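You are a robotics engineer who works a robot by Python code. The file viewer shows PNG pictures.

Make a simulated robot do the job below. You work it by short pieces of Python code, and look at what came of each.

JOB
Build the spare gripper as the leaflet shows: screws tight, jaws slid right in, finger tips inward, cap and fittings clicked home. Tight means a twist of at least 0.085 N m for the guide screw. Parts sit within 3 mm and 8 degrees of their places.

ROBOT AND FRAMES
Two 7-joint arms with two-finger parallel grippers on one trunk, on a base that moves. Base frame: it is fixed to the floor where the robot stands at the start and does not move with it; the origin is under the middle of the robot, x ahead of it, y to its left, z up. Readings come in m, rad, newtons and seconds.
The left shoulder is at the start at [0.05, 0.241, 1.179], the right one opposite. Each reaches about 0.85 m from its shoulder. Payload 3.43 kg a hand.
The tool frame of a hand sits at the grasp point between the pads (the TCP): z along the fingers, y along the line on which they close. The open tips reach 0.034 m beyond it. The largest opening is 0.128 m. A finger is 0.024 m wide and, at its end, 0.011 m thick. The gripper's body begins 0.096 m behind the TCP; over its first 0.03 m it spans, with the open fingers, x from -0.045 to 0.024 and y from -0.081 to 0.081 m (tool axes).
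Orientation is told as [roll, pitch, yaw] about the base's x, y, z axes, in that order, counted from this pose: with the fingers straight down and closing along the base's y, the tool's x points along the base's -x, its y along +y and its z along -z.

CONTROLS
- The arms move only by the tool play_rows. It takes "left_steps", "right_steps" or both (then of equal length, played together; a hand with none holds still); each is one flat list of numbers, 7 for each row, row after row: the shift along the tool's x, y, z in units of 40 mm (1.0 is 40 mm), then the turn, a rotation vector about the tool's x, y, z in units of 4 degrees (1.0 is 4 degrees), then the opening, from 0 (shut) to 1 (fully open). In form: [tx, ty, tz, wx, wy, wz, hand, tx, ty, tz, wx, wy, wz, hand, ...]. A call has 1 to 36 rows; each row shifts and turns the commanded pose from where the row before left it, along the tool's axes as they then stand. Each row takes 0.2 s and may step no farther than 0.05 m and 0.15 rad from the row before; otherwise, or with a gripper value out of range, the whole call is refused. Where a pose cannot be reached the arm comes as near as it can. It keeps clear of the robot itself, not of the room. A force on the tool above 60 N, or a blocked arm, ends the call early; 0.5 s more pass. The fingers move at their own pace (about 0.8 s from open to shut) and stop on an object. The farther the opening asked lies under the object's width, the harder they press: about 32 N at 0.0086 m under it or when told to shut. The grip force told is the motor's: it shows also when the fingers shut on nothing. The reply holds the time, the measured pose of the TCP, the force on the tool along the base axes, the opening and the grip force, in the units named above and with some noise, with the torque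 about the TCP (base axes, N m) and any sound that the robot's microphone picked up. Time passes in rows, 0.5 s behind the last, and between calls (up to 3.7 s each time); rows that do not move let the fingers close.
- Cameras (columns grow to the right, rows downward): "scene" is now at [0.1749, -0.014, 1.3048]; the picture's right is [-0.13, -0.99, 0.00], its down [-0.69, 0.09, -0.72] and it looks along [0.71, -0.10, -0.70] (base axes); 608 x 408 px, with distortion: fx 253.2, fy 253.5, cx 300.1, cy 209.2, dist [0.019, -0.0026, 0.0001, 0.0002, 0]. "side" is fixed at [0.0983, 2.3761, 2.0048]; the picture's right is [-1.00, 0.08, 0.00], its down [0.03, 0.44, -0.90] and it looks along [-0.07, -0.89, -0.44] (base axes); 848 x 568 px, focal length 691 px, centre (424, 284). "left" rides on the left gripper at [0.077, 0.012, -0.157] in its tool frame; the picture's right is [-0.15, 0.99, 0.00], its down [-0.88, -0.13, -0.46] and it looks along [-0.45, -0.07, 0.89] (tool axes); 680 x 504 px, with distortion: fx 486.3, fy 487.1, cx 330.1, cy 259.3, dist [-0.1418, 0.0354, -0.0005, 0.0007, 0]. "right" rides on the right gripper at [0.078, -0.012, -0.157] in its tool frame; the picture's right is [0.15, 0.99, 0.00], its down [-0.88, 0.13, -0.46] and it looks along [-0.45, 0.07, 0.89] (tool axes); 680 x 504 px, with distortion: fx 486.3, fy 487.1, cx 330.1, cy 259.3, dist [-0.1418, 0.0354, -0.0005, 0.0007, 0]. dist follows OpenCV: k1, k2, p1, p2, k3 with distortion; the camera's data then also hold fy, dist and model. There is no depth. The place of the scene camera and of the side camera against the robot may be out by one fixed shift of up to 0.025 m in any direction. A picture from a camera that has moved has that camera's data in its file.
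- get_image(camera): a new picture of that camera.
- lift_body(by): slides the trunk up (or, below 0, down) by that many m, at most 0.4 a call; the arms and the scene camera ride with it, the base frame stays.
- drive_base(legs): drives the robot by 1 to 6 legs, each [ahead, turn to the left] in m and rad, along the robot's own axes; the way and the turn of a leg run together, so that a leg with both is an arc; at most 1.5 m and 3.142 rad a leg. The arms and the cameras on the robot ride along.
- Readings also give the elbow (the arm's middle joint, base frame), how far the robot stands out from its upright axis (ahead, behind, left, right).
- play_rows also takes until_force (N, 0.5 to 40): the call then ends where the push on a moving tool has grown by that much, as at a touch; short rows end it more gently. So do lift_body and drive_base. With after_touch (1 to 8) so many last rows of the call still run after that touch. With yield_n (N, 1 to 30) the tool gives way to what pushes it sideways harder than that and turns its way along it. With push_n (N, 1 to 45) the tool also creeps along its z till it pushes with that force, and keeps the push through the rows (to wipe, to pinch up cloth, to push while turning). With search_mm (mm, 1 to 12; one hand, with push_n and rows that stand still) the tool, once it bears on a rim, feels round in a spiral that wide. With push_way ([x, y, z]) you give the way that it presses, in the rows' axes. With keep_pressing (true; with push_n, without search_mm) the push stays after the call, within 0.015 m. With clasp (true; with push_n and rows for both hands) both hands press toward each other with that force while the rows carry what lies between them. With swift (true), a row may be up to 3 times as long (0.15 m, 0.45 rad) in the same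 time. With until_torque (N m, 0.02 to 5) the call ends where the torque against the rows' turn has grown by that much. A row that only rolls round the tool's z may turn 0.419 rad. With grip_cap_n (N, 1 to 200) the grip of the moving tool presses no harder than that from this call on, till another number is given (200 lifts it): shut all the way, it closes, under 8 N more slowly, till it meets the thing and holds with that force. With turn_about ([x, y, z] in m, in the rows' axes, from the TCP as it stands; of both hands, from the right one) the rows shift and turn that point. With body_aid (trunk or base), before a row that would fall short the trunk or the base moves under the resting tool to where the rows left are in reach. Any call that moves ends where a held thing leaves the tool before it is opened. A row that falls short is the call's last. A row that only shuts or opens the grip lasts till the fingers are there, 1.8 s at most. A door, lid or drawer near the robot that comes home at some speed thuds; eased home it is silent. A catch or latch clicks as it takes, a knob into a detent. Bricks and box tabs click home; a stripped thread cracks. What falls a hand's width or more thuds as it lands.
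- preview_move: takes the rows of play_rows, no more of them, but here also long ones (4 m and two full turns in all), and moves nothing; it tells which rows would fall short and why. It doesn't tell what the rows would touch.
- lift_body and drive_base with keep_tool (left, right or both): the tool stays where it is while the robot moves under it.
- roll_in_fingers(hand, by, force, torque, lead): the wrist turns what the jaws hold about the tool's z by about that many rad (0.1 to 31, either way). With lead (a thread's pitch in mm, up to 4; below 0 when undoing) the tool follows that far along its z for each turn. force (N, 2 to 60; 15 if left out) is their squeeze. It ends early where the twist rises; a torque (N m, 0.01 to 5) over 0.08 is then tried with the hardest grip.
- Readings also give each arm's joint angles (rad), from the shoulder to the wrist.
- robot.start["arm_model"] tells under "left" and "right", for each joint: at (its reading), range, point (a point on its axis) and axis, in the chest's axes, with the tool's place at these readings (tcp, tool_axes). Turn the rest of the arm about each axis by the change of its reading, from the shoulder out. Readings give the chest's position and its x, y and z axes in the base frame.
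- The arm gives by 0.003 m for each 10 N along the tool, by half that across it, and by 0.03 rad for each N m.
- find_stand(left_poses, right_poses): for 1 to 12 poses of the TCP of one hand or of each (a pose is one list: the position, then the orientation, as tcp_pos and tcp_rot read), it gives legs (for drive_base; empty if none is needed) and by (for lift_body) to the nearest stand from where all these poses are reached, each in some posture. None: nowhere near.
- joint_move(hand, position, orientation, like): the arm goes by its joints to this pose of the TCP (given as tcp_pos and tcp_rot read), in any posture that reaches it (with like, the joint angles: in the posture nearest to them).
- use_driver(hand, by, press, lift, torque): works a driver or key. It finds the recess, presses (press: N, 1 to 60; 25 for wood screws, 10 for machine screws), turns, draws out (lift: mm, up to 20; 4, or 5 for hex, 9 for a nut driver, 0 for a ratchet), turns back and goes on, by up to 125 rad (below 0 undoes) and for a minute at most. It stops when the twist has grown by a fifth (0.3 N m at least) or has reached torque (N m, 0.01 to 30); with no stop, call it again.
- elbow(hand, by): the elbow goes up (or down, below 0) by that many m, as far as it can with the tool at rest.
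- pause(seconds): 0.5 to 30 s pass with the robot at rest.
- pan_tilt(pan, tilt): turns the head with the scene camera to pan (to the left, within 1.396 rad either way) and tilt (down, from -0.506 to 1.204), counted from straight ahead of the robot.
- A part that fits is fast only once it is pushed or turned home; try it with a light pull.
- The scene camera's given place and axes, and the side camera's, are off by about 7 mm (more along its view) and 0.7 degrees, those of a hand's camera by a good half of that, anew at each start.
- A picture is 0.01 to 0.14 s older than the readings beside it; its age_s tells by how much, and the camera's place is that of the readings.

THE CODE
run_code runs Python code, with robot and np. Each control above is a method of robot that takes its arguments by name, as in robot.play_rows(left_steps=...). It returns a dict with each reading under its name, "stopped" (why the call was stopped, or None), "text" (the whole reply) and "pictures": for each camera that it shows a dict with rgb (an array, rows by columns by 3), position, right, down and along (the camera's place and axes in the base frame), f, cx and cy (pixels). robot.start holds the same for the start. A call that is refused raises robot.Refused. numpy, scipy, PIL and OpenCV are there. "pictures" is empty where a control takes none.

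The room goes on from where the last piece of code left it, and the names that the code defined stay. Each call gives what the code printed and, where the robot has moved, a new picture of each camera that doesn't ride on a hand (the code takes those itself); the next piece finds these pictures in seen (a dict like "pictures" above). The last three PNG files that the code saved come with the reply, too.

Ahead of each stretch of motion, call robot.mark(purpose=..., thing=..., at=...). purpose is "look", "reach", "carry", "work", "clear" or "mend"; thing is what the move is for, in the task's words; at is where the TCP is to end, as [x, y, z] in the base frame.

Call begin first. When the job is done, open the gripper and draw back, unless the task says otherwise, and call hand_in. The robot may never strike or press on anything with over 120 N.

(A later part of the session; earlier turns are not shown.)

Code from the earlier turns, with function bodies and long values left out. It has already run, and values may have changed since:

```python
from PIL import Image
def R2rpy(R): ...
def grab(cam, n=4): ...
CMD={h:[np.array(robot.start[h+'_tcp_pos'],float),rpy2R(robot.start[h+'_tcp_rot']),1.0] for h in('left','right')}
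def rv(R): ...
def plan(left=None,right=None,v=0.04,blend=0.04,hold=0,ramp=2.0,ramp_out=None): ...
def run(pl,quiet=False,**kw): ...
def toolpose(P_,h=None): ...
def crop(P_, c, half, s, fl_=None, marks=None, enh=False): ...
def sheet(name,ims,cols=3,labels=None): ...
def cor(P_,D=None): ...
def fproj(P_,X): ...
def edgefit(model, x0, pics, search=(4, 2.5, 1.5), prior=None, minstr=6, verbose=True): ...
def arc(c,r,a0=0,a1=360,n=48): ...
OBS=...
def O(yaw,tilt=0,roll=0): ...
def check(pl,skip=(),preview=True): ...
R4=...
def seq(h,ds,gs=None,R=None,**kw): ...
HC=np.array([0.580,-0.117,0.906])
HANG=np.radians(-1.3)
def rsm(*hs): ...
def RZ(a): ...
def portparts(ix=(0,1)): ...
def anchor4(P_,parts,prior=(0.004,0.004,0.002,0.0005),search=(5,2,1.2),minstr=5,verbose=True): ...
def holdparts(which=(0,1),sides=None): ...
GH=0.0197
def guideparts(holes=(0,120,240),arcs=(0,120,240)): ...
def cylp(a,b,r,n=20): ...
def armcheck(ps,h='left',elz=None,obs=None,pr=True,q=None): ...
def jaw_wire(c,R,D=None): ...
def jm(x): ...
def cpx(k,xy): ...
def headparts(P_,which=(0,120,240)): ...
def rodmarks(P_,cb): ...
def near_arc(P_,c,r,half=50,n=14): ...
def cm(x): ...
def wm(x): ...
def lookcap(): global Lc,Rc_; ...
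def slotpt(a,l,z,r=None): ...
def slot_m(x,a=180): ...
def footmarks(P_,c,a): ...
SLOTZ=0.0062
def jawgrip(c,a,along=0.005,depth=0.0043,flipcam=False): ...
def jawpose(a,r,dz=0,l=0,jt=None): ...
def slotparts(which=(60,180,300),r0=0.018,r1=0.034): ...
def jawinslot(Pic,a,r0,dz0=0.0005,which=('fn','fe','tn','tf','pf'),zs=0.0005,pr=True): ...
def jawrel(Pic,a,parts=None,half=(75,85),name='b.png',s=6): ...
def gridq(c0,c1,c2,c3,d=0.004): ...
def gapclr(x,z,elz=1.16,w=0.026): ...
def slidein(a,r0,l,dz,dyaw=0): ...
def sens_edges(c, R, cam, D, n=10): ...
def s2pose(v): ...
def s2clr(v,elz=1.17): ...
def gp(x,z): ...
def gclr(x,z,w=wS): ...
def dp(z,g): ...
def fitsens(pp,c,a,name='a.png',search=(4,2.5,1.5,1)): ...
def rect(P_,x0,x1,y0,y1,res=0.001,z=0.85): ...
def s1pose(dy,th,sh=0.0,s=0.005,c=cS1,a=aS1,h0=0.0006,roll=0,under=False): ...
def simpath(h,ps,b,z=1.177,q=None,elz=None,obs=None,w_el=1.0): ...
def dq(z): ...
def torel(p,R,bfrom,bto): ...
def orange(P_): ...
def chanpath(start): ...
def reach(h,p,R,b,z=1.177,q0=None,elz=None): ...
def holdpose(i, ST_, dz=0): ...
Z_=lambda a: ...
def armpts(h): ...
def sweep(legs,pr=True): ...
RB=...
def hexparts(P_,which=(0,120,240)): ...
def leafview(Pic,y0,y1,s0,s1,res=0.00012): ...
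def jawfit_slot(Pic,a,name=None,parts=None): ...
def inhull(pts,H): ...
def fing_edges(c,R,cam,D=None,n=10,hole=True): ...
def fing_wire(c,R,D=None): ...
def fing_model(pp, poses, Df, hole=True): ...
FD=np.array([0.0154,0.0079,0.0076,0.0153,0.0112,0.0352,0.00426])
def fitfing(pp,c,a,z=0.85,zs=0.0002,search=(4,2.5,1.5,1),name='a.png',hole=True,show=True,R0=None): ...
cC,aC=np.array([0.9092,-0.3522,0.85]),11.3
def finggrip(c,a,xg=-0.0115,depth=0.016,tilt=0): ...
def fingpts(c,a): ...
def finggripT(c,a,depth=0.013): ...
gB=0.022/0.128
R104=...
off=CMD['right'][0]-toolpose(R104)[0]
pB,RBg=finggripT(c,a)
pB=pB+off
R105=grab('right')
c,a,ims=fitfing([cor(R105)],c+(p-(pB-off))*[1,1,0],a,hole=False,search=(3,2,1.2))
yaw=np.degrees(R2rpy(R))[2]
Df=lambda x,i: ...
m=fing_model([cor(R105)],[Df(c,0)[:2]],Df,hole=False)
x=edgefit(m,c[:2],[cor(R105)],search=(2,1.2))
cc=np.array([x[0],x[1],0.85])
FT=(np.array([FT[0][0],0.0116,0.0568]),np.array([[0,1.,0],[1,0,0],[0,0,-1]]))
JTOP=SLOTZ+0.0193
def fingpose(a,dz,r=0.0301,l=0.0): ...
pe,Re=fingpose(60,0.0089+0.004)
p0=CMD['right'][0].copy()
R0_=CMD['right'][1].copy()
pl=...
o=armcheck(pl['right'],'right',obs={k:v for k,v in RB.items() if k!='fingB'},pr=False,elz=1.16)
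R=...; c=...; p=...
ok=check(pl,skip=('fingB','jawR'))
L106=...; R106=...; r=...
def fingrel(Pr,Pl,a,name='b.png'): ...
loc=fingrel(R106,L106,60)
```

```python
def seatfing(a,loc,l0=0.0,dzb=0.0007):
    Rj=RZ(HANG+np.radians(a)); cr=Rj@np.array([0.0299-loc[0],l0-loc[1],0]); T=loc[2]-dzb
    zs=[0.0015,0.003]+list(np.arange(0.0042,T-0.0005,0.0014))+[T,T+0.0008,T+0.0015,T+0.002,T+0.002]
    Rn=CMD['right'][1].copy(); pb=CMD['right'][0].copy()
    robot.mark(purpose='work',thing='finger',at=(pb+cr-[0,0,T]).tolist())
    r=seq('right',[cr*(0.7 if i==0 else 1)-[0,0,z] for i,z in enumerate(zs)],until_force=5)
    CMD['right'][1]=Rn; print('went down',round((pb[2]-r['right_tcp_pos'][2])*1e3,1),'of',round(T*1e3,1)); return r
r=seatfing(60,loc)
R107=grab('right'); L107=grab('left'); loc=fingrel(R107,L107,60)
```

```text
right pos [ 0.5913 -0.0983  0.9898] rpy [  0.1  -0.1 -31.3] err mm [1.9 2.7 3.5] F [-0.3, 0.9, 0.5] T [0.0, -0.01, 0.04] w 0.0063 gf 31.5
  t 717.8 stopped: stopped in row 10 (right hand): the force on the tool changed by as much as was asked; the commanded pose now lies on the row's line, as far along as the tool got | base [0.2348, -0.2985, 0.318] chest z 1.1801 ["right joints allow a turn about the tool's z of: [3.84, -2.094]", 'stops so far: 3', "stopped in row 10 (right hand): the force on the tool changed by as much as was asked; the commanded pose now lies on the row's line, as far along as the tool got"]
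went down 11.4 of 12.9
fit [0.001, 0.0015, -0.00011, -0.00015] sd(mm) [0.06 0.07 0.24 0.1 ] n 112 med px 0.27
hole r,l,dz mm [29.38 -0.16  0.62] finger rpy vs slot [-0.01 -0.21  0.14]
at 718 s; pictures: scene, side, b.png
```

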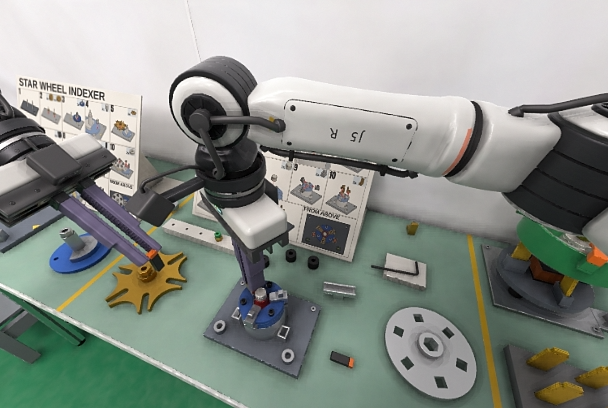

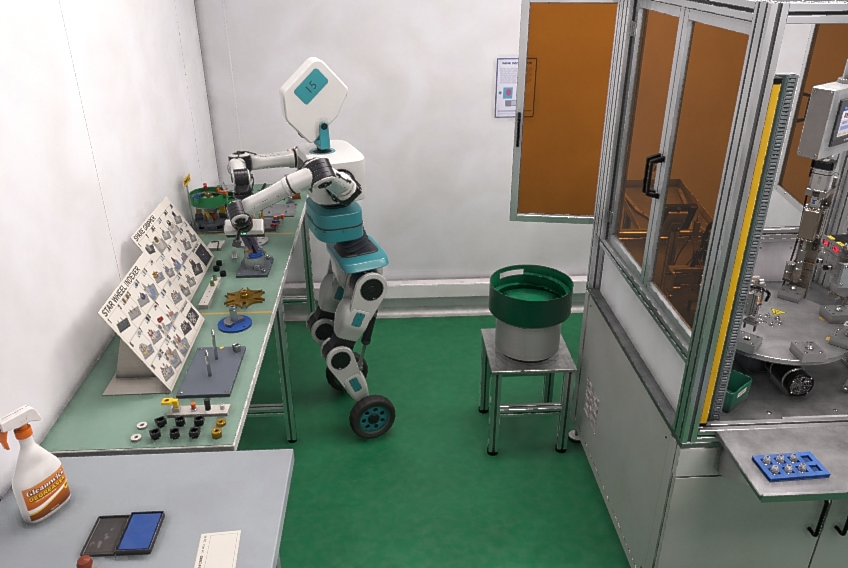

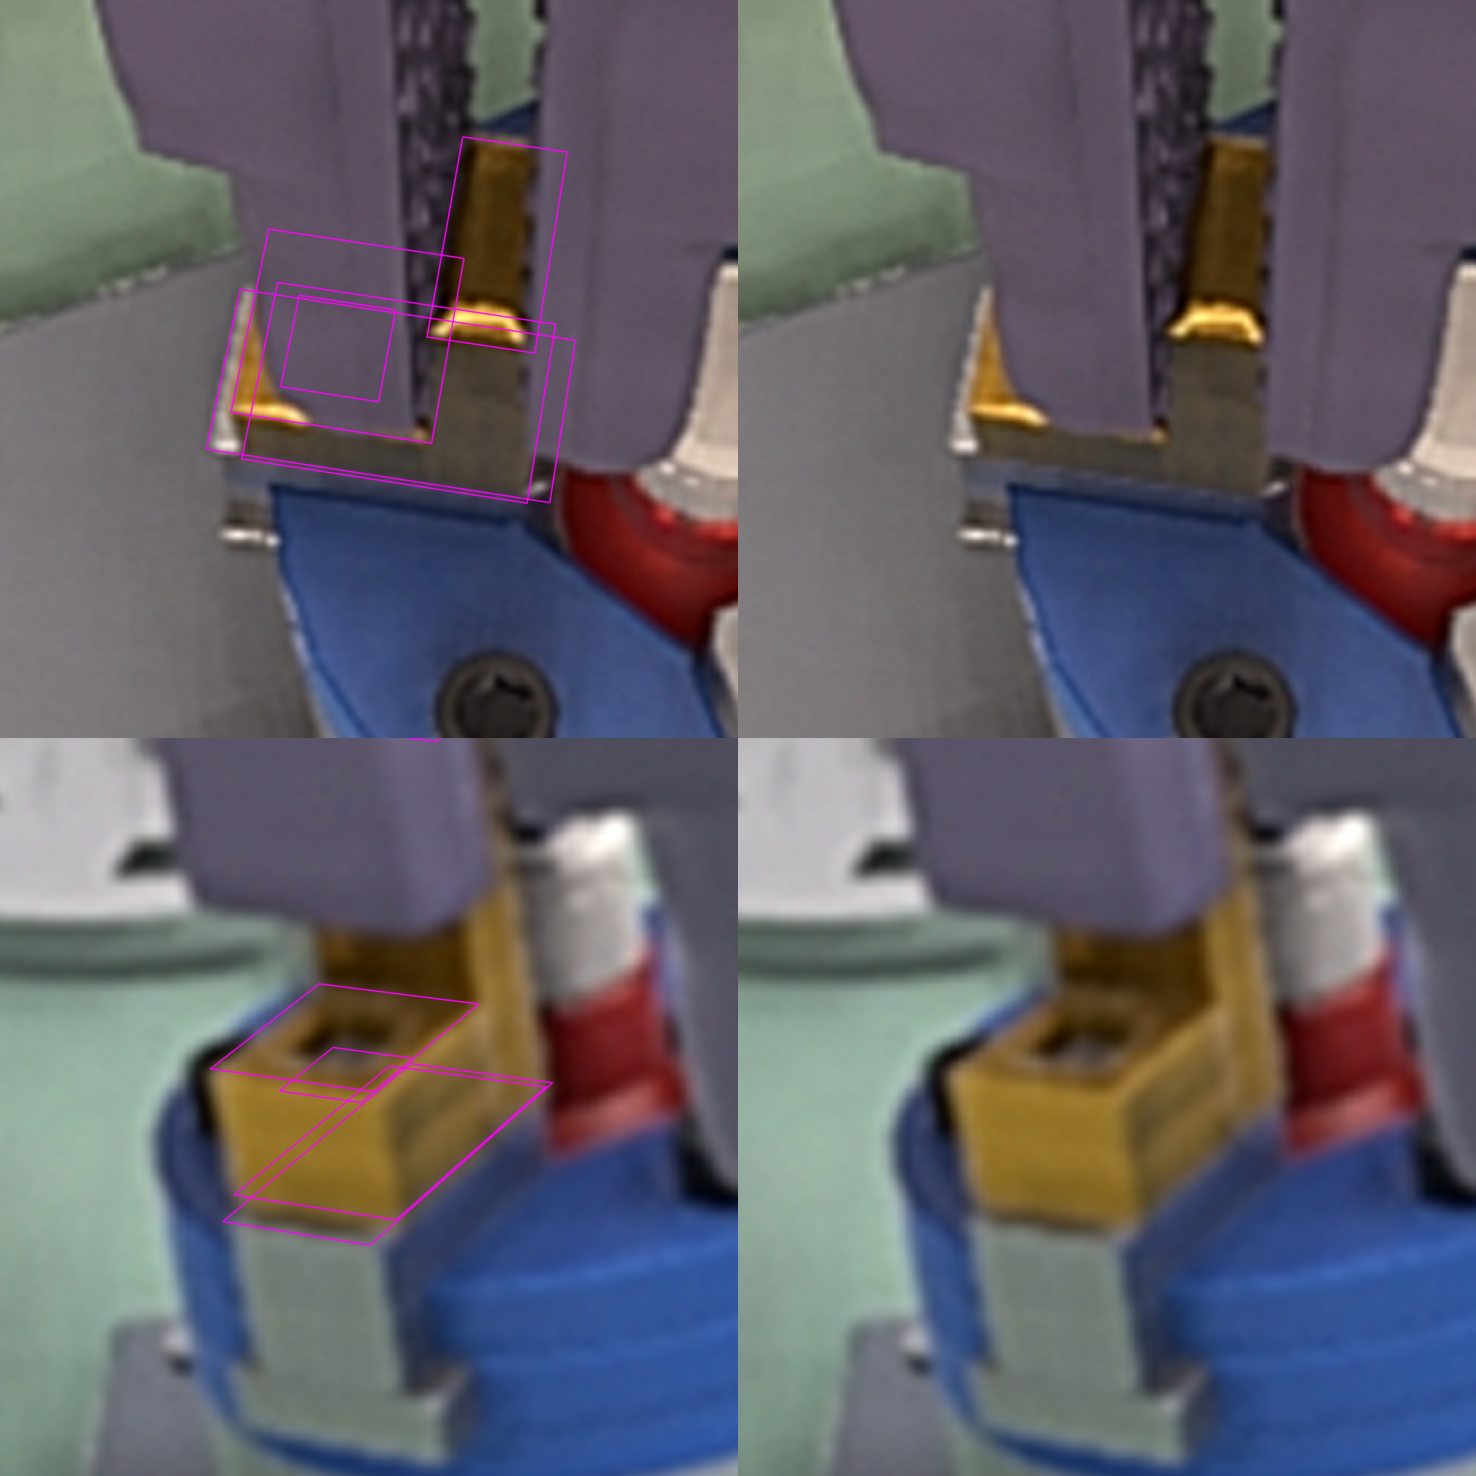

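```python
RB.pop('fingB',None); OBS.pop('fingB',None); OBS.pop('jawR',None)
def asm_pts(slots): return np.vstack([fingpts(HC+RZ(HANG+np.radians(a))@[0.030,0,0]+[0,0,JTOP],np.degrees(HANG)+a) for a in slots])
pC,RCg=finggrip(cC,aC,xg=-0.0125,depth=0.016,tilt=-7); gC=0.028/0.128
p0=CMD['right'][0].copy(); Rc=CMD['right'][1].copy(); g1=0.013/0.128
rel_=[(p0,Rc,g1)]*3
sv=CMD['right']; CMD['right']=list(rel_[-1])
pl=plan(right=[(p0+[0,0,0.04],Rc,g1),(np.array([0.70,-0.24,1.015]),O(-12,-3),gC),(np.array([0.82,-0.36,0.975]),O(8,-7),gC),(pC+[-0.008,-0.001,0.045],RCg,gC),(pC+[-0.002,0,0.023],RCg,gC)],v=0.04,blend=0.025,hold=1,ramp_out=2.5)
CMD['right']=sv
o=armcheck(pl['right']+[(pC,RCg,gC)],'right',obs={k:v for k,v in RB.items() if k!='fingC'},pr=False,elz=1.16); print([x[3][0] for x in o]); print(o[-1])
print([np.round(p-p0,3).tolist() for p,_,_ in pl['right'][:4]])
ok=check({'right':rel_+pl['right']},skip=('fingC',))
if ok and min(x[3][0][1] for x in o)>12:
    robot.mark(purpose='clear',thing='finger',at=(p0+[0,0,0.035]).tolist())
    r=run({'right':rel_+pl['right'][:2]},quiet=True)
    R108=grab('right',3)
    robot.mark(purpose='reach',thing='finger',at=pC.tolist())
    r=run({'right':pl['right'][2:]}); print(r['right_joint angles'],r['right_elbow'])
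    R109=grab('right')
    c,a,ims=fitfing([cor(R109)],cC,aC,show=False,hole=False); p,R=toolpose(R109); print(p.round(4),CMD['right'][0].round(4))
    im=crop(R108,fproj(cor(R108),HC+[0,0,0.035])[0],66,4)[0]
    sheet('b.png',ims+[im],2)
```

```text
[('elbow/orange', 163.1), ('elbow/orange', 166.5), ('elbow/orange', 144.7), ('elbow/orange', 119.8), ('elbow/orange', 100.0), ('elbow/orange', 86.4), ('elbow/orange', 79.7), ('tip+/leaflet', 68.2), ('tip+/leaflet', 55.2), ('tip+/leaflet', 63.3), ('tip-/keyblock', 72.7), ('tip+/keyblock', 63.8), ('motor/wall', 34.3), ('motor/wall', 23.0), ('motor/wall', 21.0), ('motor/wall', 21.0), ('motor/wall', 19.0)]
(16, 0.0, [0.659, -0.58, 1.16], [('motor/wall', 19.0), ('body/wall', 30.7), ('tip-/wall', 34.2)], [1.5, 0.6, -1.58, 1.16, -1.68, 1.4, -2.45])
[[0.0, 0.0, 0.01], [0.002, -0.003, 0.034], [0.022, -0.029, 0.037], [0.045, -0.059, 0.034]]
right 19 rows; min clearance [(8.8, 'rod', 7, 0), (8.8, 'rod', 7, 1), (8.8, 'rod', 7, 2)]
every row is in reach
right pos [ 0.8888 -0.3594  0.924 ] rpy [-0.1 -7.2 11.2] err mm [-2.1 -3.9 -1.9] F [0.3, -0.2, 0.4] T [0.03, -0.02, -0.03] w 0.0284 gf 0.0
  t 722.6 stopped: None | base [0.2348, -0.2985, 0.318] chest z 1.1801 ["right joints allow a turn about the tool's z of: [5.411, -0.524]", 'stops so far: 3']
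[1.471, 0.623, -1.468, 1.213, -1.745, 1.489, -2.433] [0.6567, -0.5866, 1.1556]
fit [0.90987, -0.35116, 0.84999, 0.0191] sd(mm) [0.11 0.06 0.19 0.43] n 84 med px 0.12
finger [ 0.9099 -0.3512  0.85  ] 10.9
[ 0.8874 -0.3603  0.9239] [ 0.8909 -0.3555  0.9259]
at 723 s; pictures: scene, side, b.png
```

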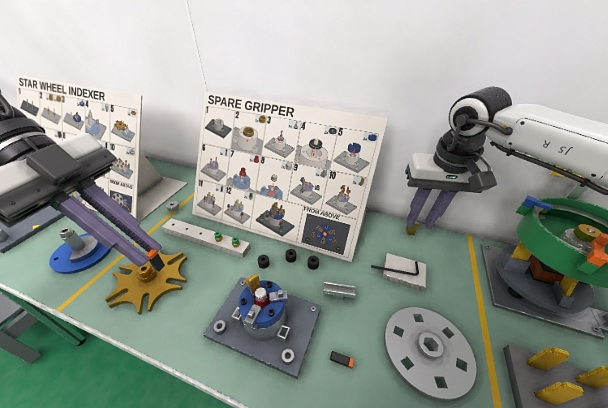

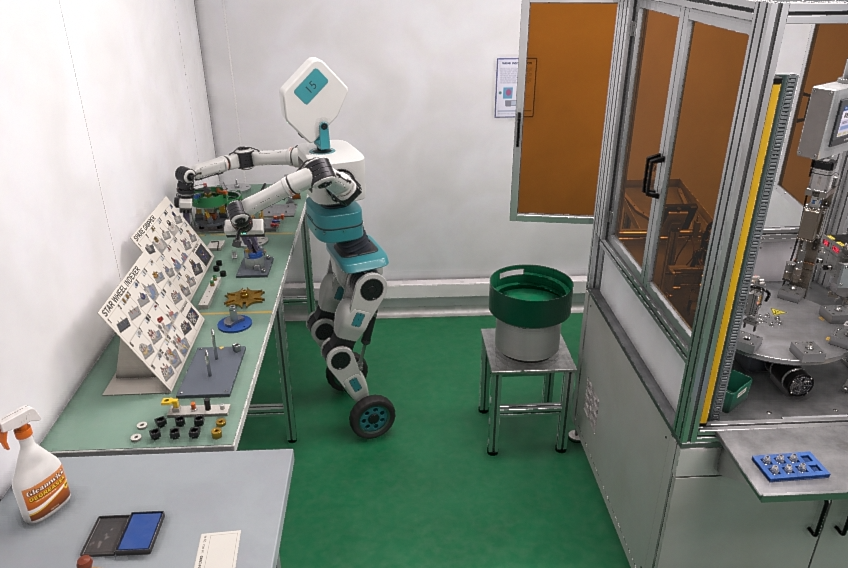

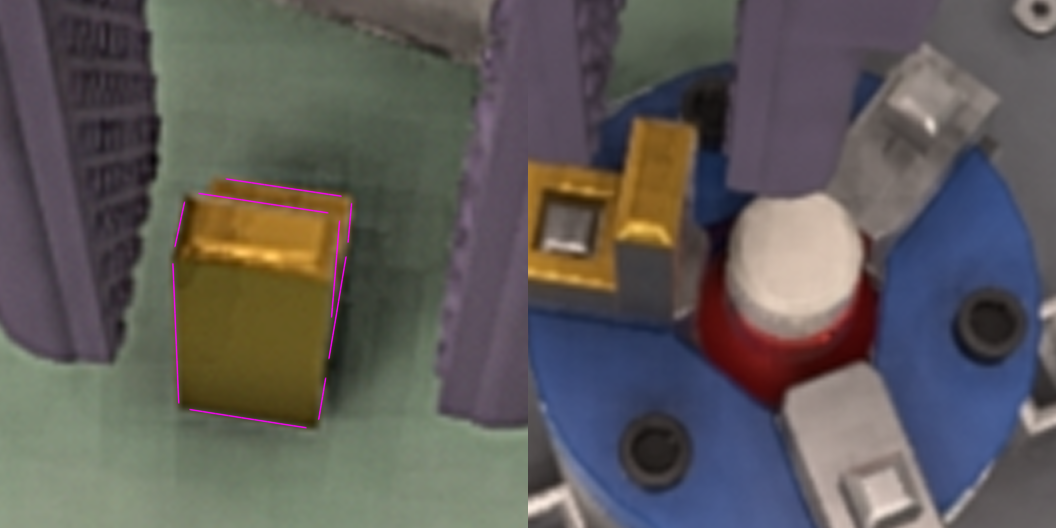

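```python
def pickfing(Pic,c,a,tilt,g,xg=-0.0122,depth=0.016):
    global FT
    off=CMD['right'][0]-toolpose(Pic)[0]; p_,R_=finggrip(c,a,xg=xg,depth=depth,tilt=tilt); p_=p_+off
    pl=plan(right=[(p_+[0,0,0.018],R_,g),(p_,R_,0.025/0.128)],v=0.01,blend=0.003)
    pl['right']+=[(p_,R_,0.02/0.128),(p_,R_,0),(p_,R_,0),(p_,R_,0)]
    robot.mark(purpose='reach',thing='finger',at=p_.tolist())
    r=run(pl); P2=grab('right'); p,R=toolpose(P2)
    yaw=np.degrees(np.arctan2(-R[0,1],R[1,1])); Rf=RZ(np.radians(yaw)); c0=c+(p-(p_-off))*[1,1,0]; c0=c0-R[:,1]*((c0-p)@R[:,1])
    zf=0.85+(p[2]-r['right_tcp_pos'][2])/2
    Df=lambda x,i:(np.array([x[0],x[1],zf]),Rf,FD)
    m=fing_model([cor(P2)],[Df(c0,0)[:2]],Df,hole=False); x=edgefit(m,c0[:2],[cor(P2)],search=(3,2,1.2)); cc=np.array([x[0],x[1],zf])
    FT=((cc-p)@R,R.T@Rf); print('in tool',FT[0].round(4),FT[1].round(3).tolist(),p.round(4))
    Q=cor(P2); hf=0.03*P2['f']/np.linalg.norm(Q['position']-cc)
    Image.fromarray(crop(P2,fproj(Q,cc+Rf@[-0.005,0,0.016])[0],hf,350/hf,enh=True,marks=[fproj(Q,e[0]) for e in m(x)])[0]).save('a.png')
    return P2
R110=pickfing(R109,c,a,-7,gC)
```

```text
right pos [ 0.8939 -0.3504  0.9045] rpy [-0.2 -7.3 10.6] err mm [-3.4 -1.  -0.5] F [0.5, 0.0, 0.6] T [0.03, 0.03, 0.0] w 0.0146 gf 31.4
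  t 725.5 stopped: None | base [0.2348, -0.2984, 0.318] chest z 1.1801 ["right joints allow a turn about the tool's z of: [5.585, -0.524]", 'stops so far: 3']
fit [0.91122, -0.34954] sd(mm) [0.07 0.06] n 55 med px 0.32
in tool [-0.0102  0.0002  0.0565] [[-0.992, 0.0, -0.125], [-0.0, 1.0, 0.0], [0.125, 0.0, -0.992]] [ 0.8943 -0.3529  0.9051]
at 726 s; pictures: scene, side, a.png
```

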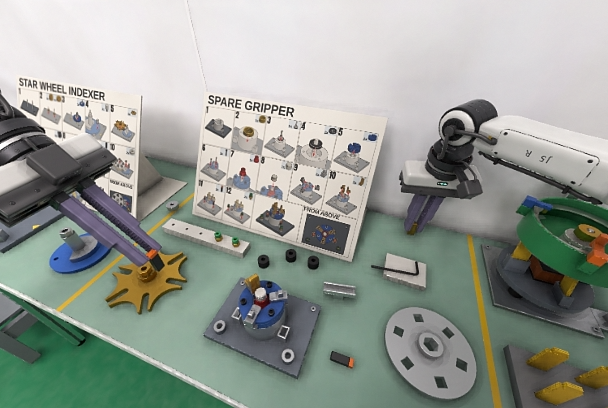

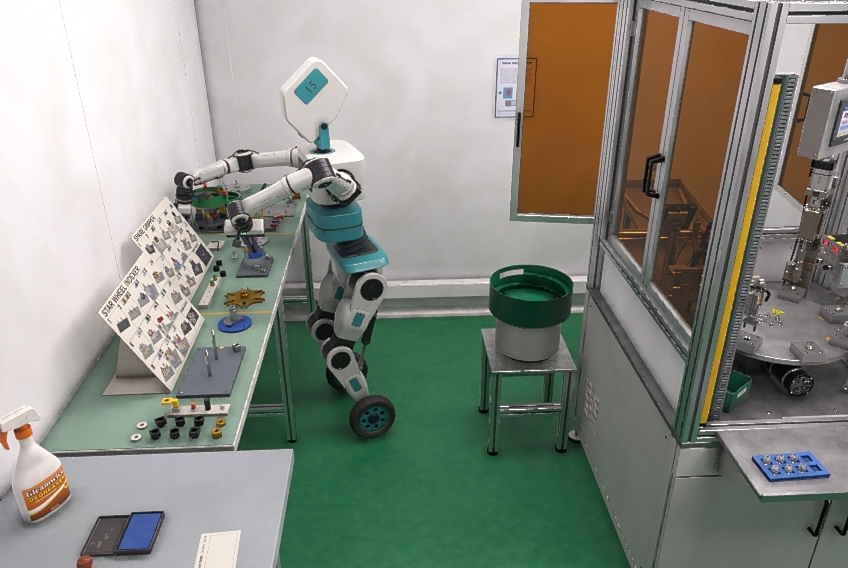

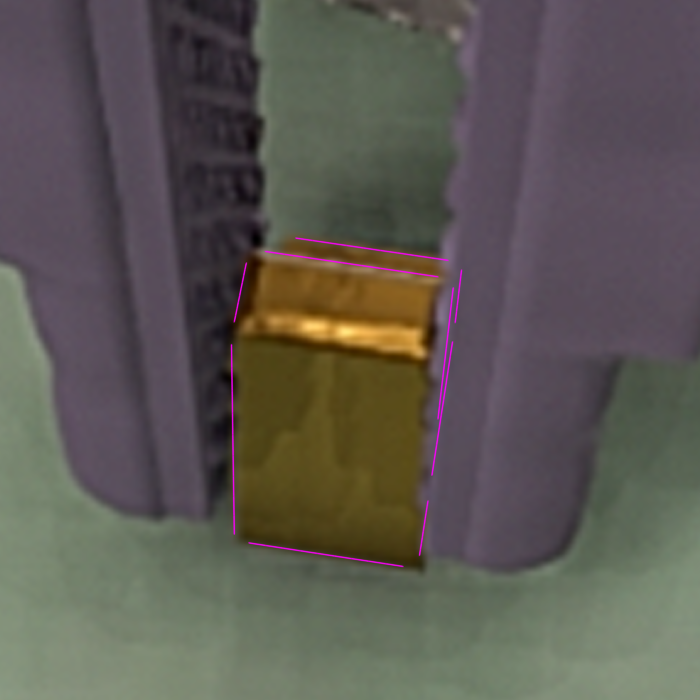

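```python
rsm('right'); CMD['right'][2]=0
pe,Re=fingpose(300,0.0089+0.004); p0=CMD['right'][0].copy(); R0_=CMD['right'][1].copy(); print(pe,np.degrees(R2rpy(Re)))
RB.pop('fingC',None); OBS.pop('fingC',None); ASM={'asm':asm_pts([60]),'cap':cylp(HC+[0,0,0.02],HC+[0,0,0.043],0.0088)}
pl=plan(right=[(p0+[-0.002,0,0.035],R0_,0),(np.array([0.80,-0.335,0.985]),O(-8,-7),0),(np.array([0.65,-0.19,1.02]),O(-52,-7),0),(pe+[0.004,-0.004,0.017],Re,0),(pe,Re,0)],v=0.04,blend=0.03,hold=1,ramp_out=2.5)
o=armcheck([(p,R,0.021/0.128) for p,R,_ in pl['right']+[fingpose(300,0)+(0,)]],'right',obs=dict(RB,**ASM),pr=False,elz=1.16); print([x[3][0] for x in o])
for p,R,g_ in pl['right']: c=p+R@FT[0]; print(np.round([np.linalg.norm((c-HC)[:2]),c[2]-HC[2]],3),end=' ')
ok=check(pl)
if ok and min(x[3][0][1] for x in o)>2:
    robot.mark(purpose='carry',thing='finger',at=fingpose(300,0)[0].tolist())
    r=run(pl)
    R111=grab('right'); L111=grab('left'); loc=fingrel(R111,L111,300)
    Image.fromarray(crop(R111,(340,252),(340,252),2)[0]).save('a.png')
```

```text
[ 0.586  -0.1284  0.9992] [  0.0012  -7.2042 -61.3002]
[('motor/wall', 18.9), ('motor/wall', 26.9), ('body/leaflet', 47.1), ('body/leaflet', 60.7), ('fin+/leaflet', 64.6), ('tip+/leaflet', 55.6), ('tip+/leaflet', 61.5), ('elbow/orange', 81.2), ('elbow/orange', 90.3), ('tip-/cap', 99.4), ('tip-/cap', 64.6), ('tip+/asm', 28.5), ('tip+/asm', 9.6), ('tip+/asm', 5.5), ('tip+/asm', 5.5), ('tip+/cap', 3.5)]
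[ 0.403 -0.046] [ 0.397 -0.02 ] [ 0.368 -0.002] [0.338 0.015] [0.305 0.027] [0.27  0.033] [0.235 0.039] [0.2   0.045] [0.164 0.051] [0.127 0.057] [0.089 0.058] [0.049 0.056] [0.033 0.046] [0.03  0.038] [0.03  0.038] right 15 rows; min clearance [(10.8, 'wall', 0, 0), (17.0, 'rod', 4, 13), (17.0, 'rod', 4, 14)]
every row is in reach
right pos [ 0.5865 -0.1294  0.9995] rpy [  0.   -7.  -61.2] err mm [ 0.5 -1.   0.3] F [-0.1, 0.0, -0.7] T [-0.02, 0.01, 0.0] w 0.0146 gf 31.8
  t 728.8 stopped: None | base [0.2348, -0.2985, 0.318] chest z 1.1818 ["right joints allow a turn about the tool's z of: [3.491, -2.793]", 'stops so far: 3']
fit [0.00083, -0.0002, 0.00025, -0.00061] sd(mm) [0.07 0.08 0.21 0.14] n 82 med px 0.17
hole r,l,dz mm [30.87 -2.09 12.64] finger rpy vs slot [-0.01  0.21  0.54]
at 729 s; pictures: scene, side, b.png, a.png
```

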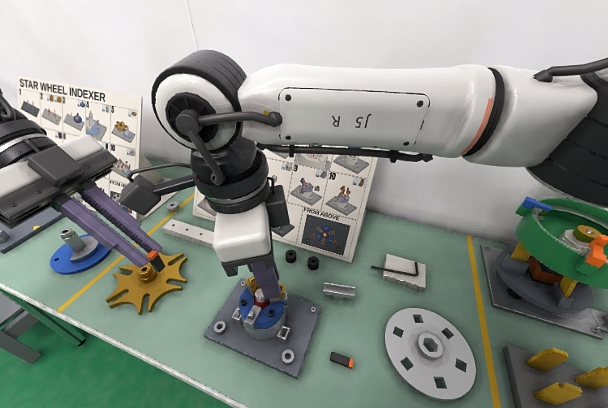

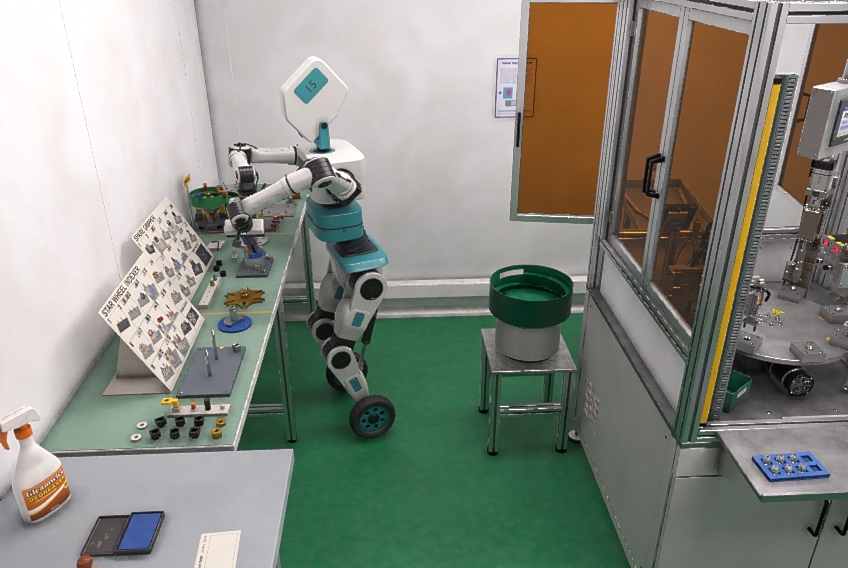

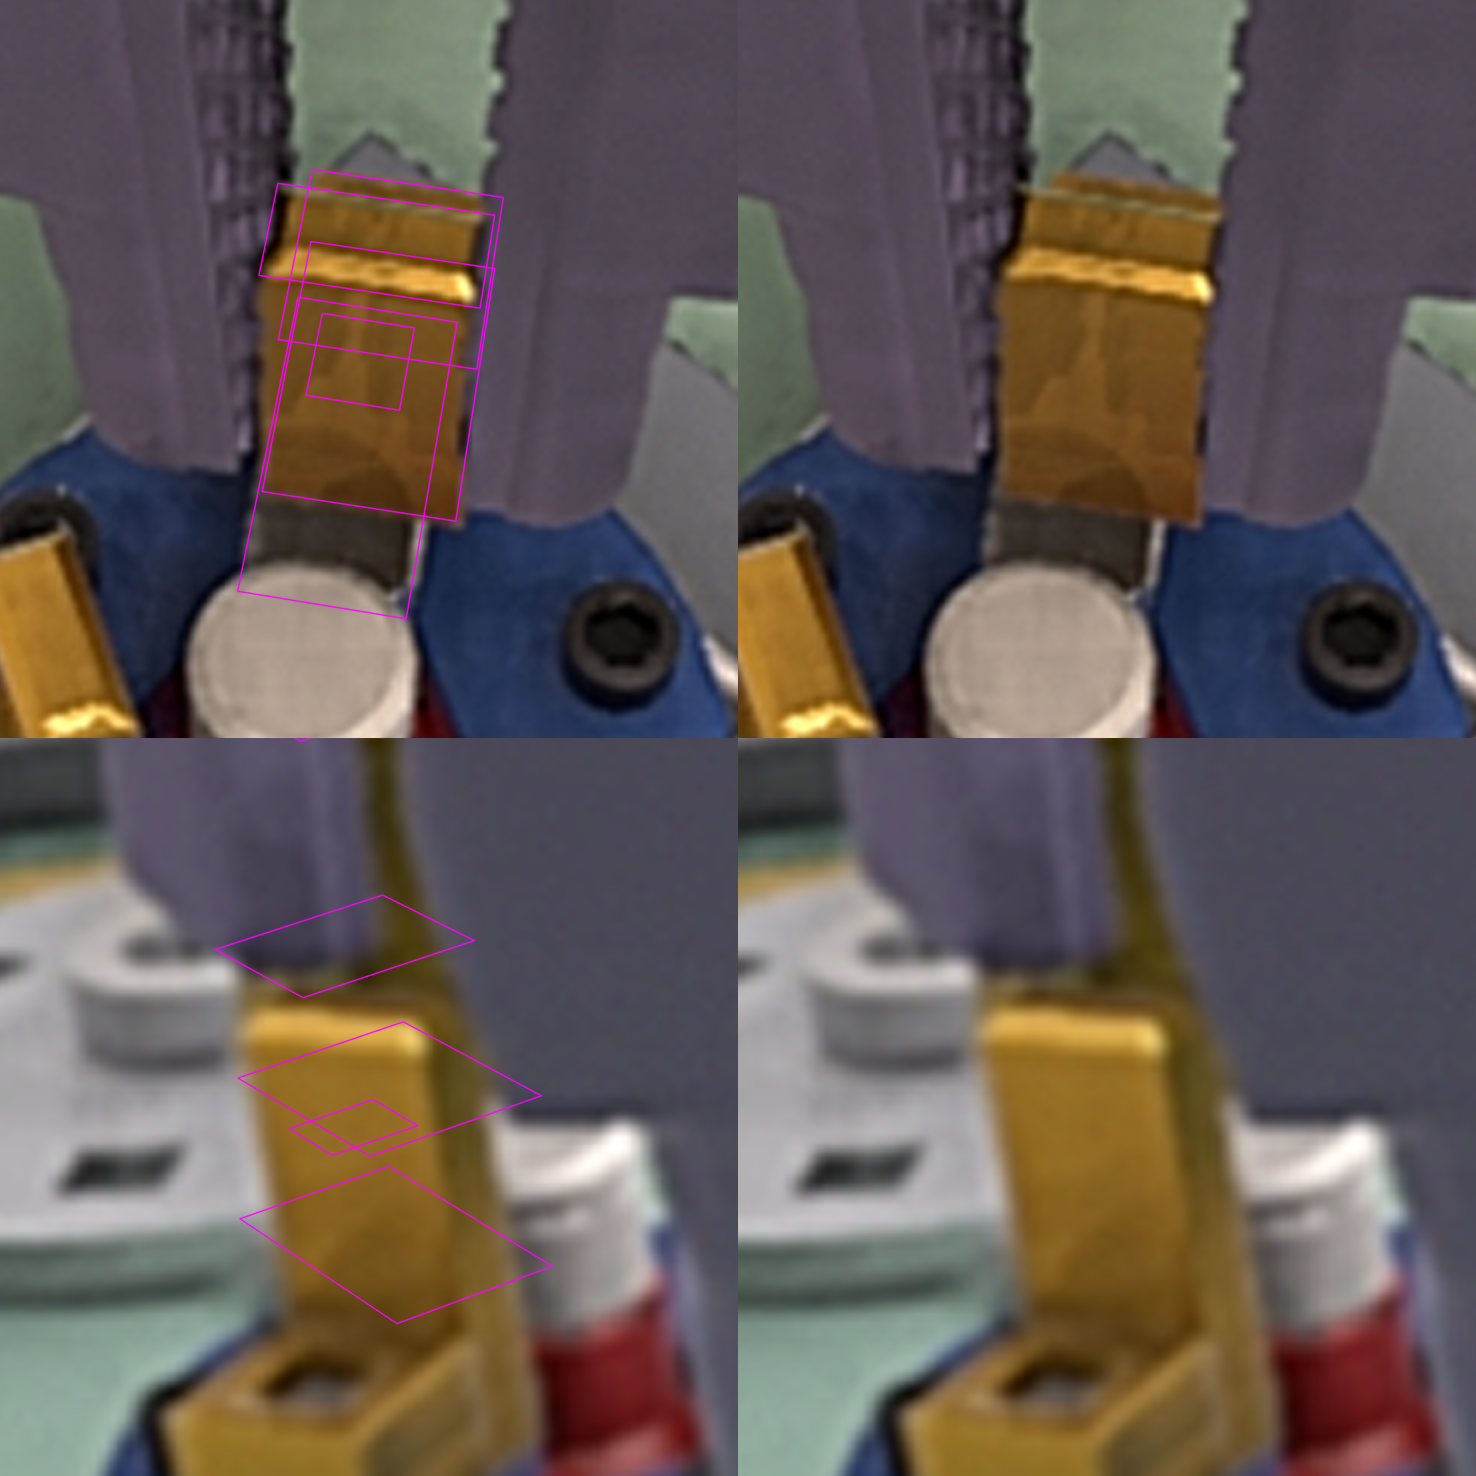

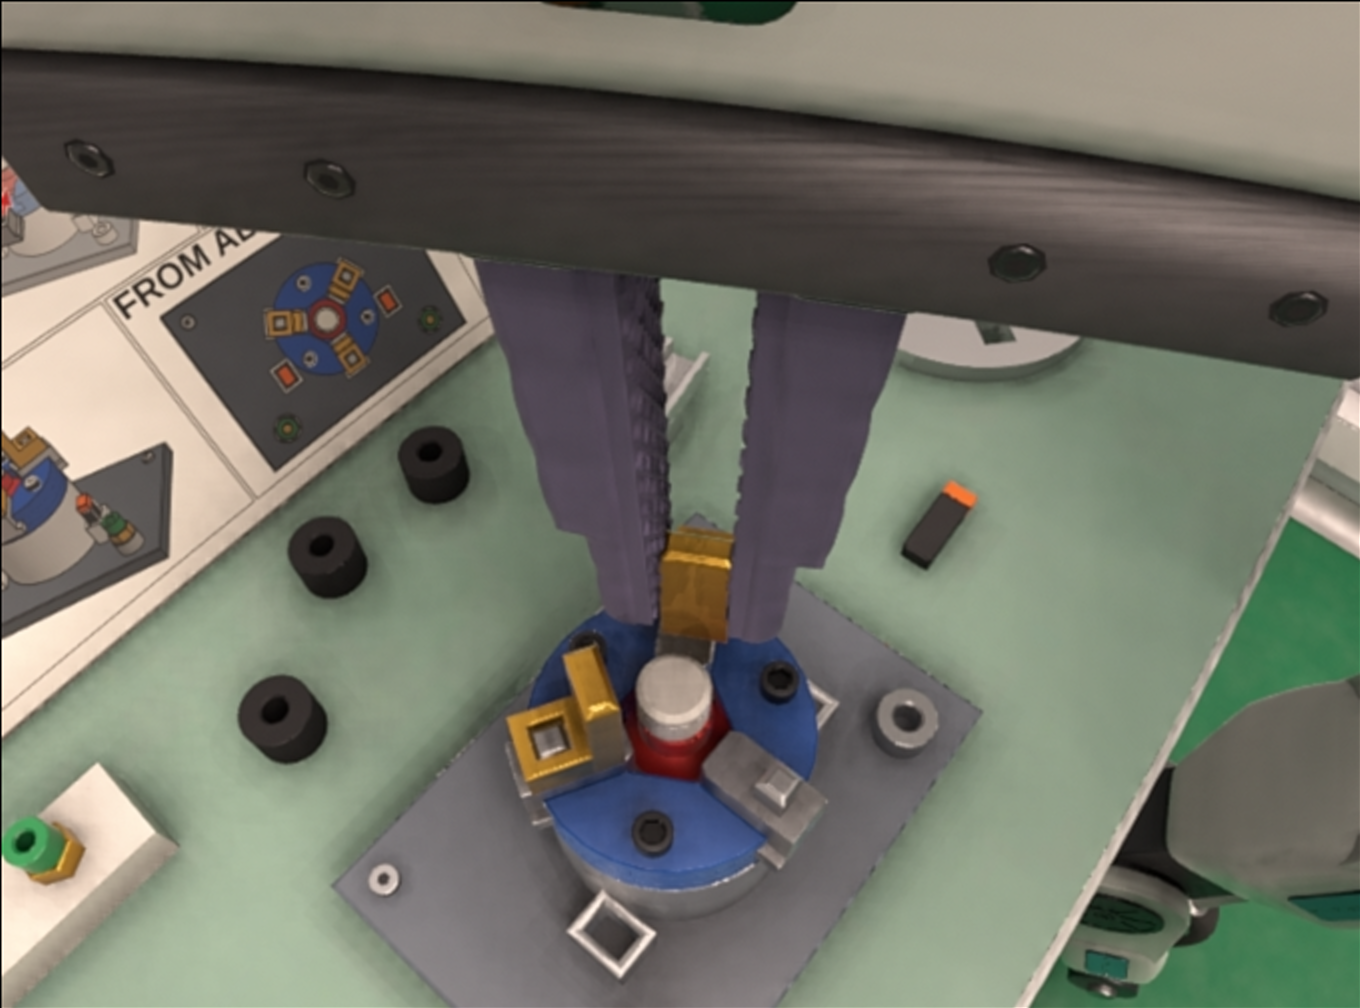

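```python
r=seatfing(300,loc-np.array([0.0002,0,0]),l0=0.0,dzb=0.0003)
R112=grab('right'); S112=grab('scene'); loc=fingrel(R112,None,300)
Image.fromarray(crop(S112,fproj(S112,HC+[0,0,0.03])[0],45,9,enh=True)[0]).save('a.png')
```

```text
right pos [ 0.5873 -0.128   0.9868] rpy [  0.1  -7.2 -61.1] err mm [-0.2 -1.3  1.9] F [0.9, 0.0, 2.7] T [-0.04, -0.07, 0.0] w 0.0146 gf 31.7
  t 731.6 stopped: None | base [0.2348, -0.2984, 0.318] chest z 1.1819 ["right joints allow a turn about the tool's z of: [3.491, -2.793]", 'stops so far: 3']
went down 12.4 of 12.3
fit [-0.0016, 0.0009, -0.00026, -0.00044] sd(mm) [0.07 0.08 0.19 0.13] n 84 med px 0.16
hole r,l,dz mm [31.32  0.21 -0.49] finger rpy vs slot [0.05 0.08 0.54]
at 732 s; pictures: scene, side, b.png, a.png
```

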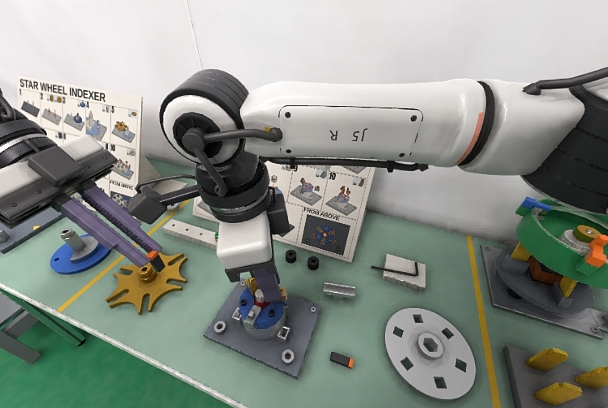

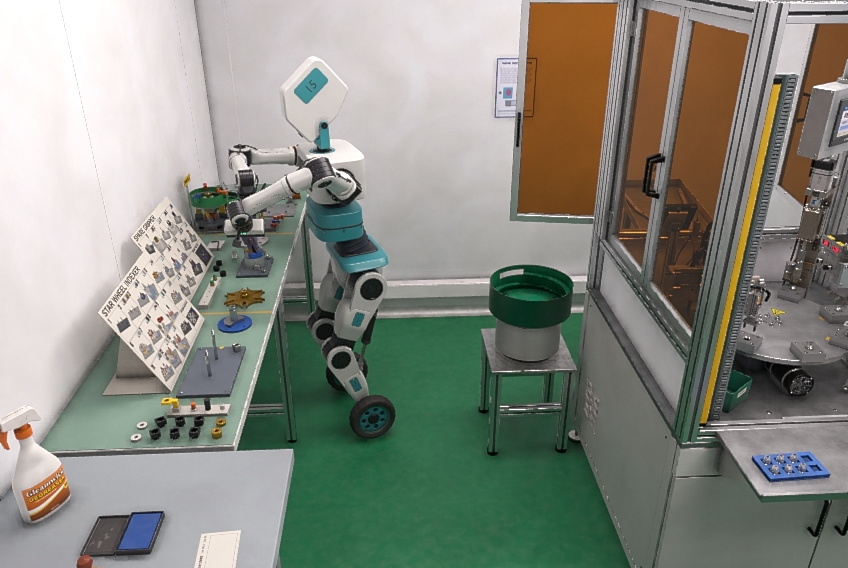

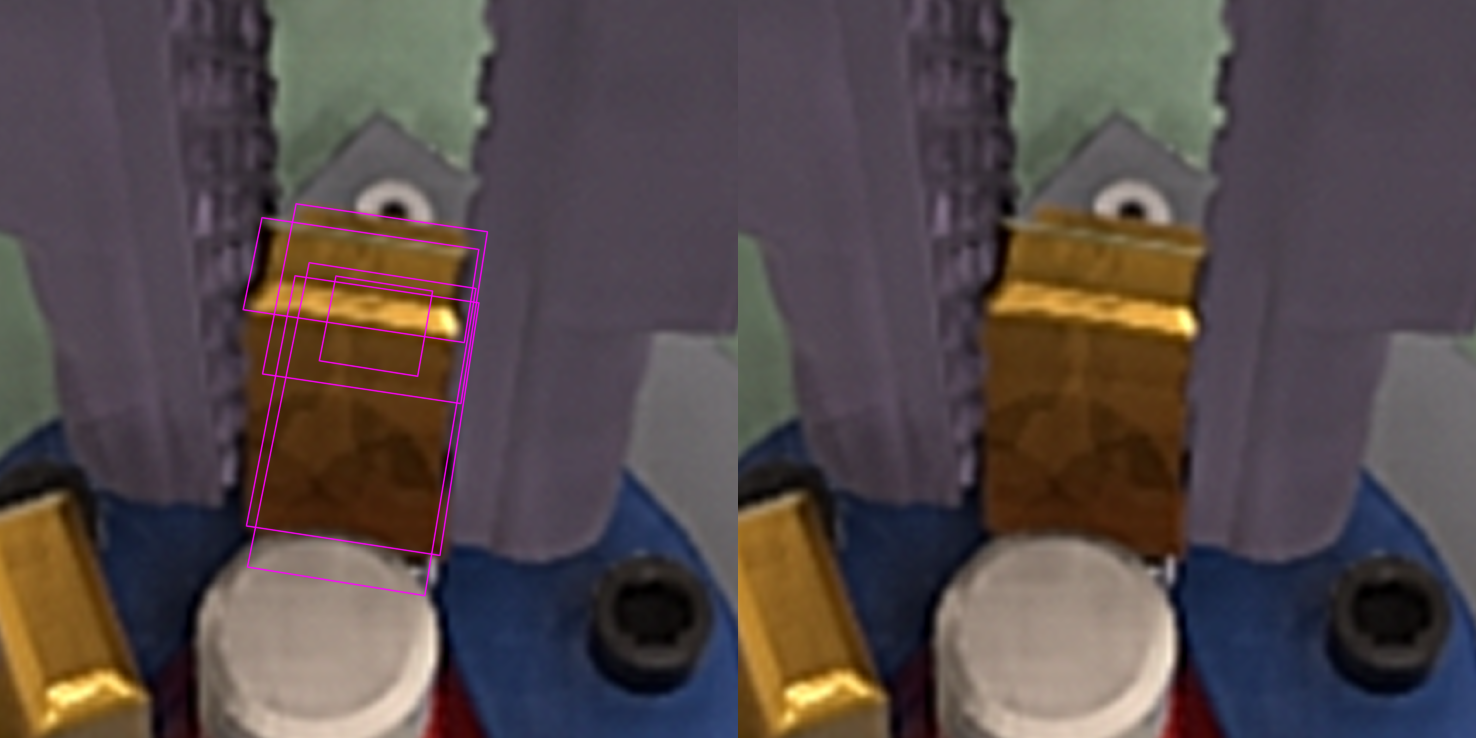

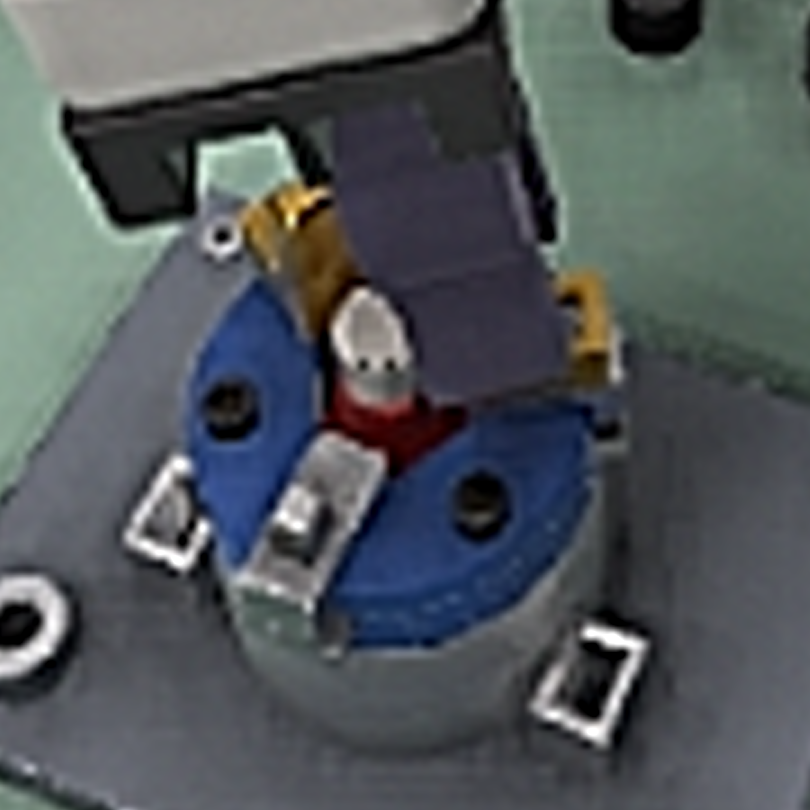

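```python
u=RZ(HANG+np.radians(300))@np.array([1.,0,0])
robot.mark(purpose='work',thing='finger',at=(CMD['right'][0]-u*0.001).tolist())
r=seq('right',[[0,0,0.001]-u*0.0006,[0,0,0.0013]-u*0.0015,[0,0,0.0013]-u*0.0021,[0,0,0.0013]-u*0.0021,[0,0,0.0013]-u*0.0021])
R113=grab('right'); loc=fingrel(R113,None,300)
cA,aA,ims=fitfing([cor(R4)],[0.6987,-0.761],-24,name='c.png',search=(3,2,1.2))
```

```text
right pos [ 0.5881 -0.1264  0.9866] rpy [  0.1  -7.3 -61.1] err mm [ 1.7 -1.5  0.4] F [1.1, -2.6, 0.7] T [-0.14, -0.09, 0.0] w 0.0145 gf 32.3
  t 732.7 stopped: None | base [0.2348, -0.2985, 0.318] chest z 1.1818 ["right joints allow a turn about the tool's z of: [3.491, -2.793]", 'stops so far: 3']
fit [-0.00034, -8e-05, 0.00108, -0.00056] sd(mm) [0.08 0.11 0.21 0.15] n 81 med px 0.19
hole r,l,dz mm [30.22  0.49 -0.33] finger rpy vs slot [-0.07 -0.18  0.55]
fit [0.69956, -0.7604, 0.84999, -0.03945] sd(mm) [0.15 0.06 0.2  0.47] n 83 med px 0.14
finger [ 0.6996 -0.7604  0.85  ] -22.6
at 733 s; pictures: scene, side, b.png, c.png
```

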